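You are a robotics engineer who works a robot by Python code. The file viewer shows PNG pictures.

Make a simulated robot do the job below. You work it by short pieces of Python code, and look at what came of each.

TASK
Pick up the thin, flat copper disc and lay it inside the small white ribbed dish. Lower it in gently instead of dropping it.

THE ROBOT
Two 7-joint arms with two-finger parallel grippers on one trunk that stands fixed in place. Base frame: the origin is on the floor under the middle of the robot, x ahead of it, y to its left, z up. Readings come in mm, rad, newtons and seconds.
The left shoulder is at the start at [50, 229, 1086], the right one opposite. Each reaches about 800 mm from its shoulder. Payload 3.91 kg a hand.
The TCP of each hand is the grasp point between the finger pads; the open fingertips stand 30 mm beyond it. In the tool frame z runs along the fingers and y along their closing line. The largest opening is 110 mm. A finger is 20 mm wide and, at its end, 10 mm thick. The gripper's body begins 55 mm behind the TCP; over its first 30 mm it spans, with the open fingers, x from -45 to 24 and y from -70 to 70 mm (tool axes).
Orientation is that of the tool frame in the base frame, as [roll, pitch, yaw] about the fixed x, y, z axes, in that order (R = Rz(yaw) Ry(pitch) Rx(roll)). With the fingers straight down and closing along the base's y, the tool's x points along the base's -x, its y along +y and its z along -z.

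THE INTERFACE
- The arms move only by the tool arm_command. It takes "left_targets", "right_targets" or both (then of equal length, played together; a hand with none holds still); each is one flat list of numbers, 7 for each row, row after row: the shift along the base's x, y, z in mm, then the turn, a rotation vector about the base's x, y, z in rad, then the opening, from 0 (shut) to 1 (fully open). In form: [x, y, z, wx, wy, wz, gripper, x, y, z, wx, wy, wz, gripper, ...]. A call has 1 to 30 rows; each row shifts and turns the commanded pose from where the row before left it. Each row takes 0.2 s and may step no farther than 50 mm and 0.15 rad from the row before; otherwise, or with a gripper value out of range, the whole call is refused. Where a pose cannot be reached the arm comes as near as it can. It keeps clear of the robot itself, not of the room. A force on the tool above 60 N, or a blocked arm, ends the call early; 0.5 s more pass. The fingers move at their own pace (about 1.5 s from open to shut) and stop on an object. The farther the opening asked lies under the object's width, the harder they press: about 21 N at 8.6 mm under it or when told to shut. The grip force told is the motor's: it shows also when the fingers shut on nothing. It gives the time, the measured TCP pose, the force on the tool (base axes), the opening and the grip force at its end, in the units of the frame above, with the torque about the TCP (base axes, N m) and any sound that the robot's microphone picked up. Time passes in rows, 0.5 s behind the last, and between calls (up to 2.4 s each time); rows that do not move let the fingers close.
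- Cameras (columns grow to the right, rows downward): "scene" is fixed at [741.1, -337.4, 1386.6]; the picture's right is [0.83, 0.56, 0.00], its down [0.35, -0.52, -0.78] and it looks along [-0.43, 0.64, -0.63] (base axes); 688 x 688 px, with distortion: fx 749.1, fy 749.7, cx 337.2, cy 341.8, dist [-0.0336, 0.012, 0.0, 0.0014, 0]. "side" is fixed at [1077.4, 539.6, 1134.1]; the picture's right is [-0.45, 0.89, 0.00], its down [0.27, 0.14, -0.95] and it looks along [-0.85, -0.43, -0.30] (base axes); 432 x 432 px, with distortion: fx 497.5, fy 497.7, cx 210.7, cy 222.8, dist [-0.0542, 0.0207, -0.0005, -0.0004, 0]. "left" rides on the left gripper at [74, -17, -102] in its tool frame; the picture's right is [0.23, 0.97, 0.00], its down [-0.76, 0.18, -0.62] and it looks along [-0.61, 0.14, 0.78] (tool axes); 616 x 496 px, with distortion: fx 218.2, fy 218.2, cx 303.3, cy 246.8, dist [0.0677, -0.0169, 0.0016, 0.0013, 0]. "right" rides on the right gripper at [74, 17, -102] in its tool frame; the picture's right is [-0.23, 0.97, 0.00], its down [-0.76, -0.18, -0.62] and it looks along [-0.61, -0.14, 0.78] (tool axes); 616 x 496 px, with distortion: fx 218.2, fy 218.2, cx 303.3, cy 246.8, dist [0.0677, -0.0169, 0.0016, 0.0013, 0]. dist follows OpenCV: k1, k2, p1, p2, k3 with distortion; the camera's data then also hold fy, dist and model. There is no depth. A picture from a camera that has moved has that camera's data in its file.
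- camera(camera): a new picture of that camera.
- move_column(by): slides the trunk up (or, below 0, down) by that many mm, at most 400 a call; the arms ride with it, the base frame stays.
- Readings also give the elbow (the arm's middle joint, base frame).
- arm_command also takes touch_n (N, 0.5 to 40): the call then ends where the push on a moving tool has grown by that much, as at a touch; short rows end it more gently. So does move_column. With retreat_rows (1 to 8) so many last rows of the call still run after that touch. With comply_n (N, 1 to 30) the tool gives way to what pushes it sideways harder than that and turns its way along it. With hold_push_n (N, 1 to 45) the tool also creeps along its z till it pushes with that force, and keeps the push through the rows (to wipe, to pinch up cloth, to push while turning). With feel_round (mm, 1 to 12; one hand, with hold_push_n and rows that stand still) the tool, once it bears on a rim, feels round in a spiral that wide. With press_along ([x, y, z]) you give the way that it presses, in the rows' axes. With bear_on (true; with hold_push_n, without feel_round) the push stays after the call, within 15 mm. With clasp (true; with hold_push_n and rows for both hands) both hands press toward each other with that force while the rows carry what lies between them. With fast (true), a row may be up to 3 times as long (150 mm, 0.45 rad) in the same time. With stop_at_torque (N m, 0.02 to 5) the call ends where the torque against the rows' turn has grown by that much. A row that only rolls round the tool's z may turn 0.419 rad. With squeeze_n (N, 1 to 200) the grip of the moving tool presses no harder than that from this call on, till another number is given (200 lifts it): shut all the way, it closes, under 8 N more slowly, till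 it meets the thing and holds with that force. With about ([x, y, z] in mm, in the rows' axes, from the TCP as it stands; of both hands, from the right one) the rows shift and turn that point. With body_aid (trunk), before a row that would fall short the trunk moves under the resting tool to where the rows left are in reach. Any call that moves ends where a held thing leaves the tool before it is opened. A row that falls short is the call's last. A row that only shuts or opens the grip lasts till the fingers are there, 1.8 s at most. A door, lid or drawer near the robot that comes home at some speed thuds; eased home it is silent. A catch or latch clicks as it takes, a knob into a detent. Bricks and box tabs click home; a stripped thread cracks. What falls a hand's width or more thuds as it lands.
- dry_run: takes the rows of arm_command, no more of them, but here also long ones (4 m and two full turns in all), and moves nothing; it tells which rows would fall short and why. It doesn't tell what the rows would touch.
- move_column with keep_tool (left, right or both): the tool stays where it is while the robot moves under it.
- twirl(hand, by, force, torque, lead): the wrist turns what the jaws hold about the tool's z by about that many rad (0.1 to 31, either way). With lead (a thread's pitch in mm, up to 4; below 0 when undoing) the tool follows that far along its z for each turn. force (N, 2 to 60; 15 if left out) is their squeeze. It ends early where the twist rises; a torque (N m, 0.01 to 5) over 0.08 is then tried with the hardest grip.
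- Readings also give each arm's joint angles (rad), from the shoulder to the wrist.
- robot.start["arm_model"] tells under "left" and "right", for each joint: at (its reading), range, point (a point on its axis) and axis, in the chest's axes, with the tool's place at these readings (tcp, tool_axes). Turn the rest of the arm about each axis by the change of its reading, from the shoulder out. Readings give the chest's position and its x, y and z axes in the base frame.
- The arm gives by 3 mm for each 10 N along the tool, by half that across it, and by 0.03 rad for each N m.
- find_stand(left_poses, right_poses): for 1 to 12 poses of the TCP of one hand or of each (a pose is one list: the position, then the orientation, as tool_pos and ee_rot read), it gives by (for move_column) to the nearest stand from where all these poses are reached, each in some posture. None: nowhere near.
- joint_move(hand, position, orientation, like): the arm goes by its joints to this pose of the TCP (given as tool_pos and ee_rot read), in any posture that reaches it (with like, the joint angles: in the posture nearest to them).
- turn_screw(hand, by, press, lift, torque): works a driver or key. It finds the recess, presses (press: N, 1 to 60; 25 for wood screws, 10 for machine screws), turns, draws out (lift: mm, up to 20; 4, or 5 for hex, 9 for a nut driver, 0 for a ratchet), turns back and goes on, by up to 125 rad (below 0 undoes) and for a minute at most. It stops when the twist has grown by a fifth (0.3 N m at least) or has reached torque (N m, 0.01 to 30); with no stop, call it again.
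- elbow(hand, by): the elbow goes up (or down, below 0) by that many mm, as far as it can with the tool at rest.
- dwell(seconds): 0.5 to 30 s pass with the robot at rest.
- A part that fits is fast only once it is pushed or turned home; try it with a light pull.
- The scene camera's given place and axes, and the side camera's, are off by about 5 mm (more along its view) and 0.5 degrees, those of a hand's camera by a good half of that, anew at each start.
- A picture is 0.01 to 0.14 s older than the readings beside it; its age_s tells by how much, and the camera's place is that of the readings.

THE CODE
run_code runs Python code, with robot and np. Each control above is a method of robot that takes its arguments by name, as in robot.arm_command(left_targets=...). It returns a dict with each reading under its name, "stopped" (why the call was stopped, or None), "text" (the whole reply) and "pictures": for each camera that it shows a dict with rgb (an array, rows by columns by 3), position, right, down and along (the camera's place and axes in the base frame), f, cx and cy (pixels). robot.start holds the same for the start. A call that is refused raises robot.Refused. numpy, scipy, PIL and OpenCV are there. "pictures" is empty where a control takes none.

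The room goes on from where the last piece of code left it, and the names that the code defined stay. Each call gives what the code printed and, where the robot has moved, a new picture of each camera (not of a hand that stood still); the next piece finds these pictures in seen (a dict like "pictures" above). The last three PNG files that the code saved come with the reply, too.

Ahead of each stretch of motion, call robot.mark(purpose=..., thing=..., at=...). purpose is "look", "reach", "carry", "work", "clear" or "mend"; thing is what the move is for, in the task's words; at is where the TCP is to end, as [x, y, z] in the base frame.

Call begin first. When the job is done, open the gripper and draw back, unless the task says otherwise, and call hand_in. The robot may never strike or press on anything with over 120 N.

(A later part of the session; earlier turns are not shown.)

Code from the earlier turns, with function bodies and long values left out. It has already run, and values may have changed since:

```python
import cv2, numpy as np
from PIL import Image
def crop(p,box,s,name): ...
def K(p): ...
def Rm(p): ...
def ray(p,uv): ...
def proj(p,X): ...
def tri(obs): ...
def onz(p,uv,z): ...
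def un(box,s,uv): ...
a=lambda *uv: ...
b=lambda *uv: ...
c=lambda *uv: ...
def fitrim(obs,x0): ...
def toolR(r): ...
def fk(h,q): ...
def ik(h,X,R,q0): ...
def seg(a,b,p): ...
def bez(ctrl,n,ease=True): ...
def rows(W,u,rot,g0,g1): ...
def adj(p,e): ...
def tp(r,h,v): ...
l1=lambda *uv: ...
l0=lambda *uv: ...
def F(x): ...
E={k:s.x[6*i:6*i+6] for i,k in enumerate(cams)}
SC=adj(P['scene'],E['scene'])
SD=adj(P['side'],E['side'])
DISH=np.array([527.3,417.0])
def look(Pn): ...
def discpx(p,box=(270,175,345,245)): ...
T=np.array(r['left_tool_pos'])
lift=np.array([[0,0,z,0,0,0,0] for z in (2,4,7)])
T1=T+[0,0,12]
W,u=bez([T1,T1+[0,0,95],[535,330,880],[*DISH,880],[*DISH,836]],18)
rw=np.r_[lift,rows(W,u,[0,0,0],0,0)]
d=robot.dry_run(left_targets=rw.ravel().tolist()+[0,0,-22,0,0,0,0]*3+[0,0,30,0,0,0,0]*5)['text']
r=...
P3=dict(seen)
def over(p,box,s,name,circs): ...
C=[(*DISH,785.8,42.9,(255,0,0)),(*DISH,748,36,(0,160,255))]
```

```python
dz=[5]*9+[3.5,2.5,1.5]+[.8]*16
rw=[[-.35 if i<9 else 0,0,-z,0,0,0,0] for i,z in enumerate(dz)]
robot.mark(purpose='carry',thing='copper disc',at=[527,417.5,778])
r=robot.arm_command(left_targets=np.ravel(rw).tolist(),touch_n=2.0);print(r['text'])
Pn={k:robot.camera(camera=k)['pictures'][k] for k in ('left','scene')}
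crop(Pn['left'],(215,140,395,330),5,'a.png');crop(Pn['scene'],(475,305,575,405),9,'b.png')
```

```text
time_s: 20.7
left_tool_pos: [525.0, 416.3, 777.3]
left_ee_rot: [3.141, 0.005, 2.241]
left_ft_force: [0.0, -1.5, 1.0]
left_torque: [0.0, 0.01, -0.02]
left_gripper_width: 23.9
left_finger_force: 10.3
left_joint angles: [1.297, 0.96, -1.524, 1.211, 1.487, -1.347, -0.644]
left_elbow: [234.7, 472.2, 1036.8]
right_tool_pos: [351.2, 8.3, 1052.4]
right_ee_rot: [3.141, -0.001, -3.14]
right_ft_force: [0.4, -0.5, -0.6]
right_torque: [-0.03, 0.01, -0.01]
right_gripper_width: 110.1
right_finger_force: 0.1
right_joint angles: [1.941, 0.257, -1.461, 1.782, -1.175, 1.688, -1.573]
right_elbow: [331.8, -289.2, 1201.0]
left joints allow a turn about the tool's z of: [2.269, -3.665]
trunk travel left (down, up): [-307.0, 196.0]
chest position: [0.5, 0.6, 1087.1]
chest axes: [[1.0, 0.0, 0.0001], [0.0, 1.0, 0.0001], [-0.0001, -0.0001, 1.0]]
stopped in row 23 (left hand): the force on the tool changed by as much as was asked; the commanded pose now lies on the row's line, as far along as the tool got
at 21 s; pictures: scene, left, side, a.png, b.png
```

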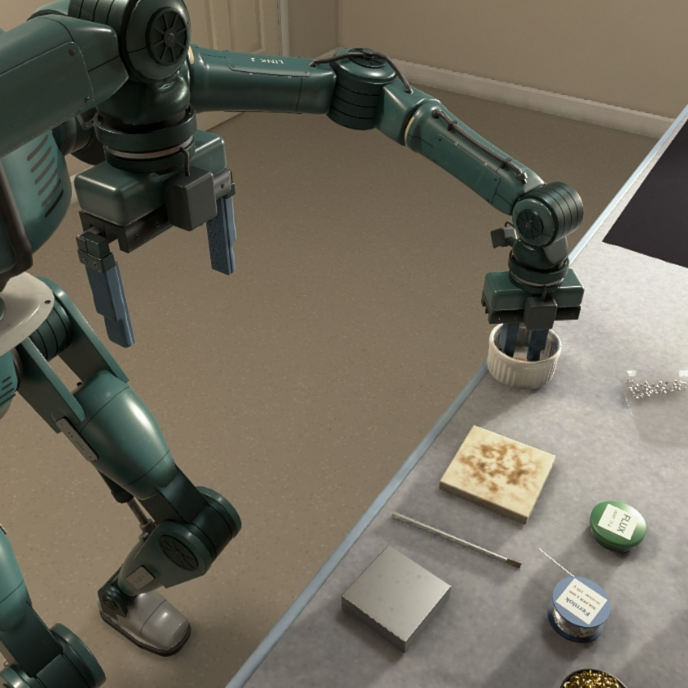

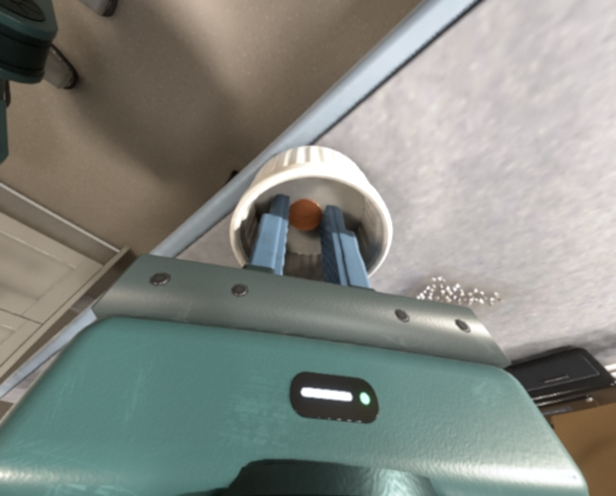

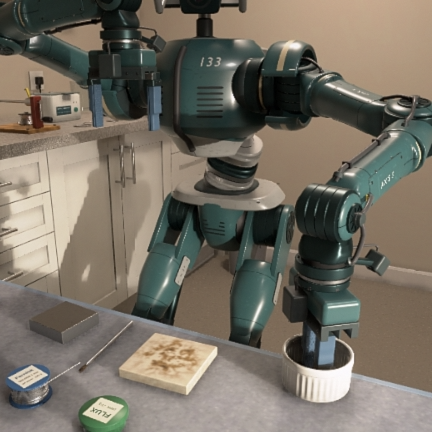

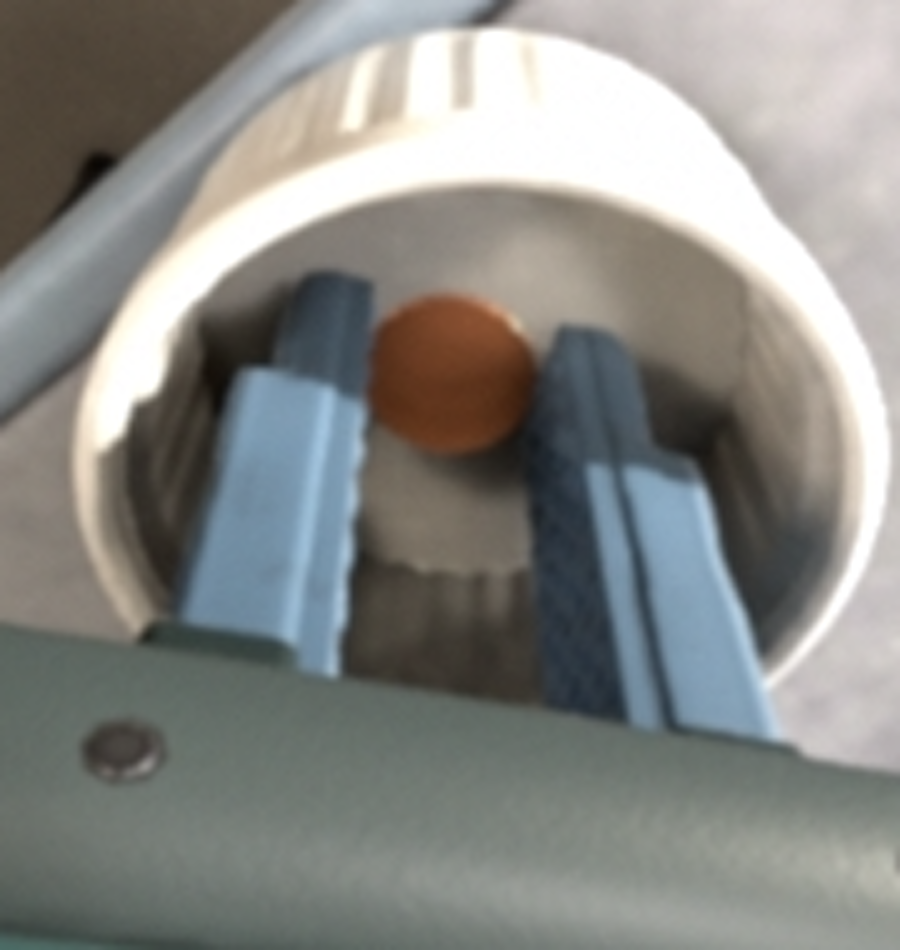

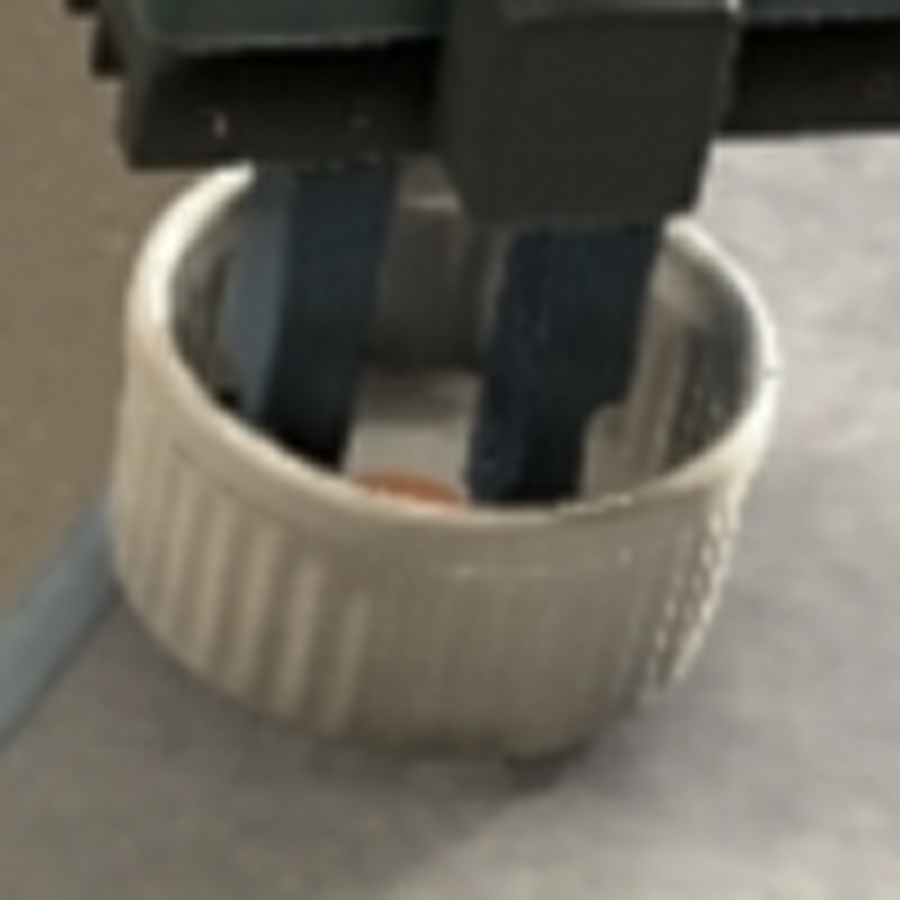

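```python
g=.29
up=[[.3,.1,4,0,0,0,g],[.7,.2,10,0,0,0,g],[.5,.2,16,0,0,0,g],[0,0,22,0,0,0,g],[0,0,24,0,0,0,g],[-6,0,24,0,0,0,.45],[-14,0,20,0,0,0,.65],[-18,0,14,0,0,0,.85],[-14,0,8,0,0,0,1],[-7,0,3,0,0,0,1]]
d=robot.dry_run(left_targets=np.ravel(up).tolist())['text'];print(d)
robot.mark(purpose='clear',thing='copper disc',at=[467.5,417,922])
r=robot.arm_command(left_targets=[0,0,0,0,0,0,g]);print(r['left_gripper_width'],r['left_ft_force'],r['stopped'])
if d.startswith('every') and r['left_gripper_width']>29:
    r=robot.arm_command(left_targets=np.ravel(up).tolist());print(r['text'])
```

```text
every row is in reach
32.0 [-0.6, 0.1, -0.2] None
time_s: 23.8
left_tool_pos: [467.9, 418.6, 923.0]
left_ee_rot: [3.14, 0.005, 2.242]
left_ft_force: [0.1, 0.8, -0.1]
left_torque: [0.01, -0.05, 0.01]
left_gripper_width: 109.5
left_finger_force: 0.2
left_joint angles: [1.539, 1.196, -1.443, 1.576, 1.562, -1.663, -0.52]
left_elbow: [181.9, 510.7, 1083.4]
right_tool_pos: [351.3, 8.3, 1052.5]
right_ee_rot: [3.141, -0.001, -3.14]
right_ft_force: [-0.2, 0.7, 0.4]
right_torque: [0.02, 0.01, 0.05]
right_gripper_width: 110.1
right_finger_force: 0.1
right_joint angles: [1.943, 0.257, -1.459, 1.78, -1.173, 1.688, -1.573]
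right_elbow: [331.8, -289.2, 1201.0]
left joints allow a turn about the tool's z of: [2.443, -3.491]
trunk travel left (down, up): [-307.0, 196.0]
chest position: [0.0, -0.1, 1086.6]
chest axes: [[1.0, 0.0, -0.0001], [0.0, 1.0, 0.0], [0.0001, 0.0, 1.0]]
at 24 s; pictures: scene, left, side
```

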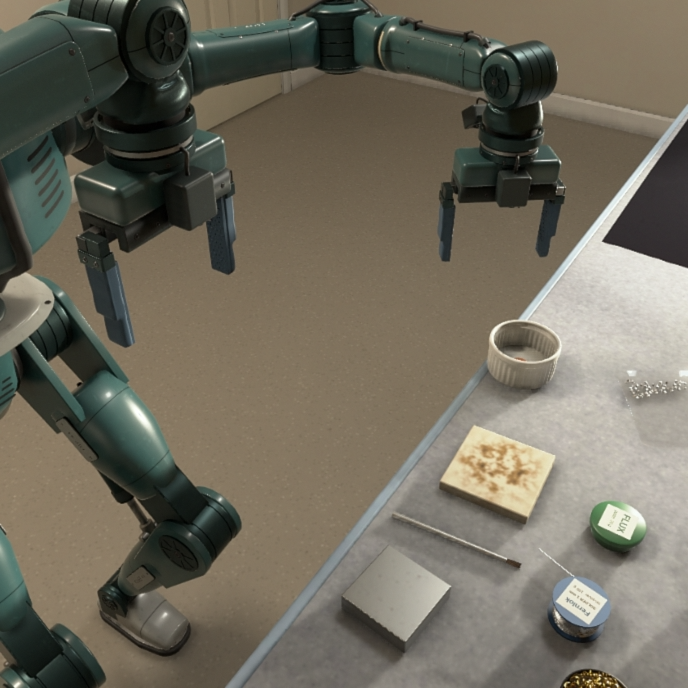

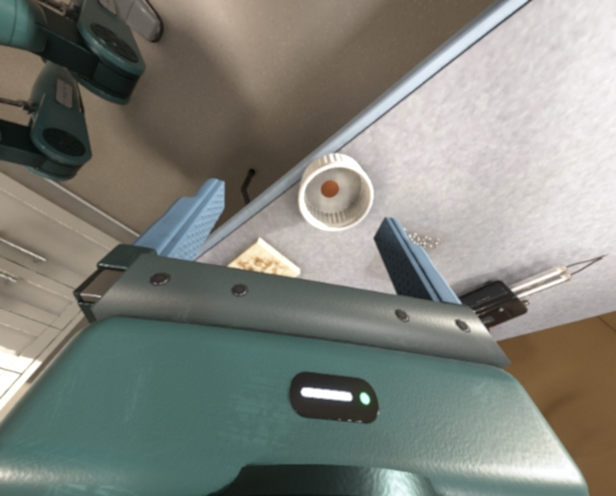

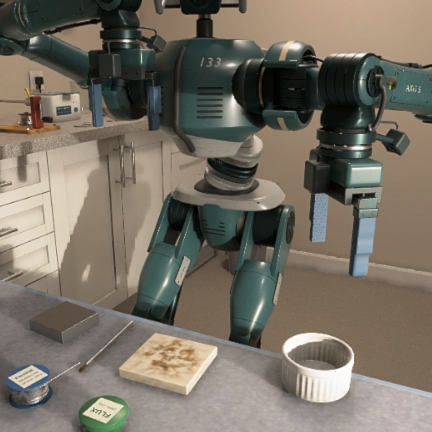

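Request:
hand_in()

```text
Handed in.
```

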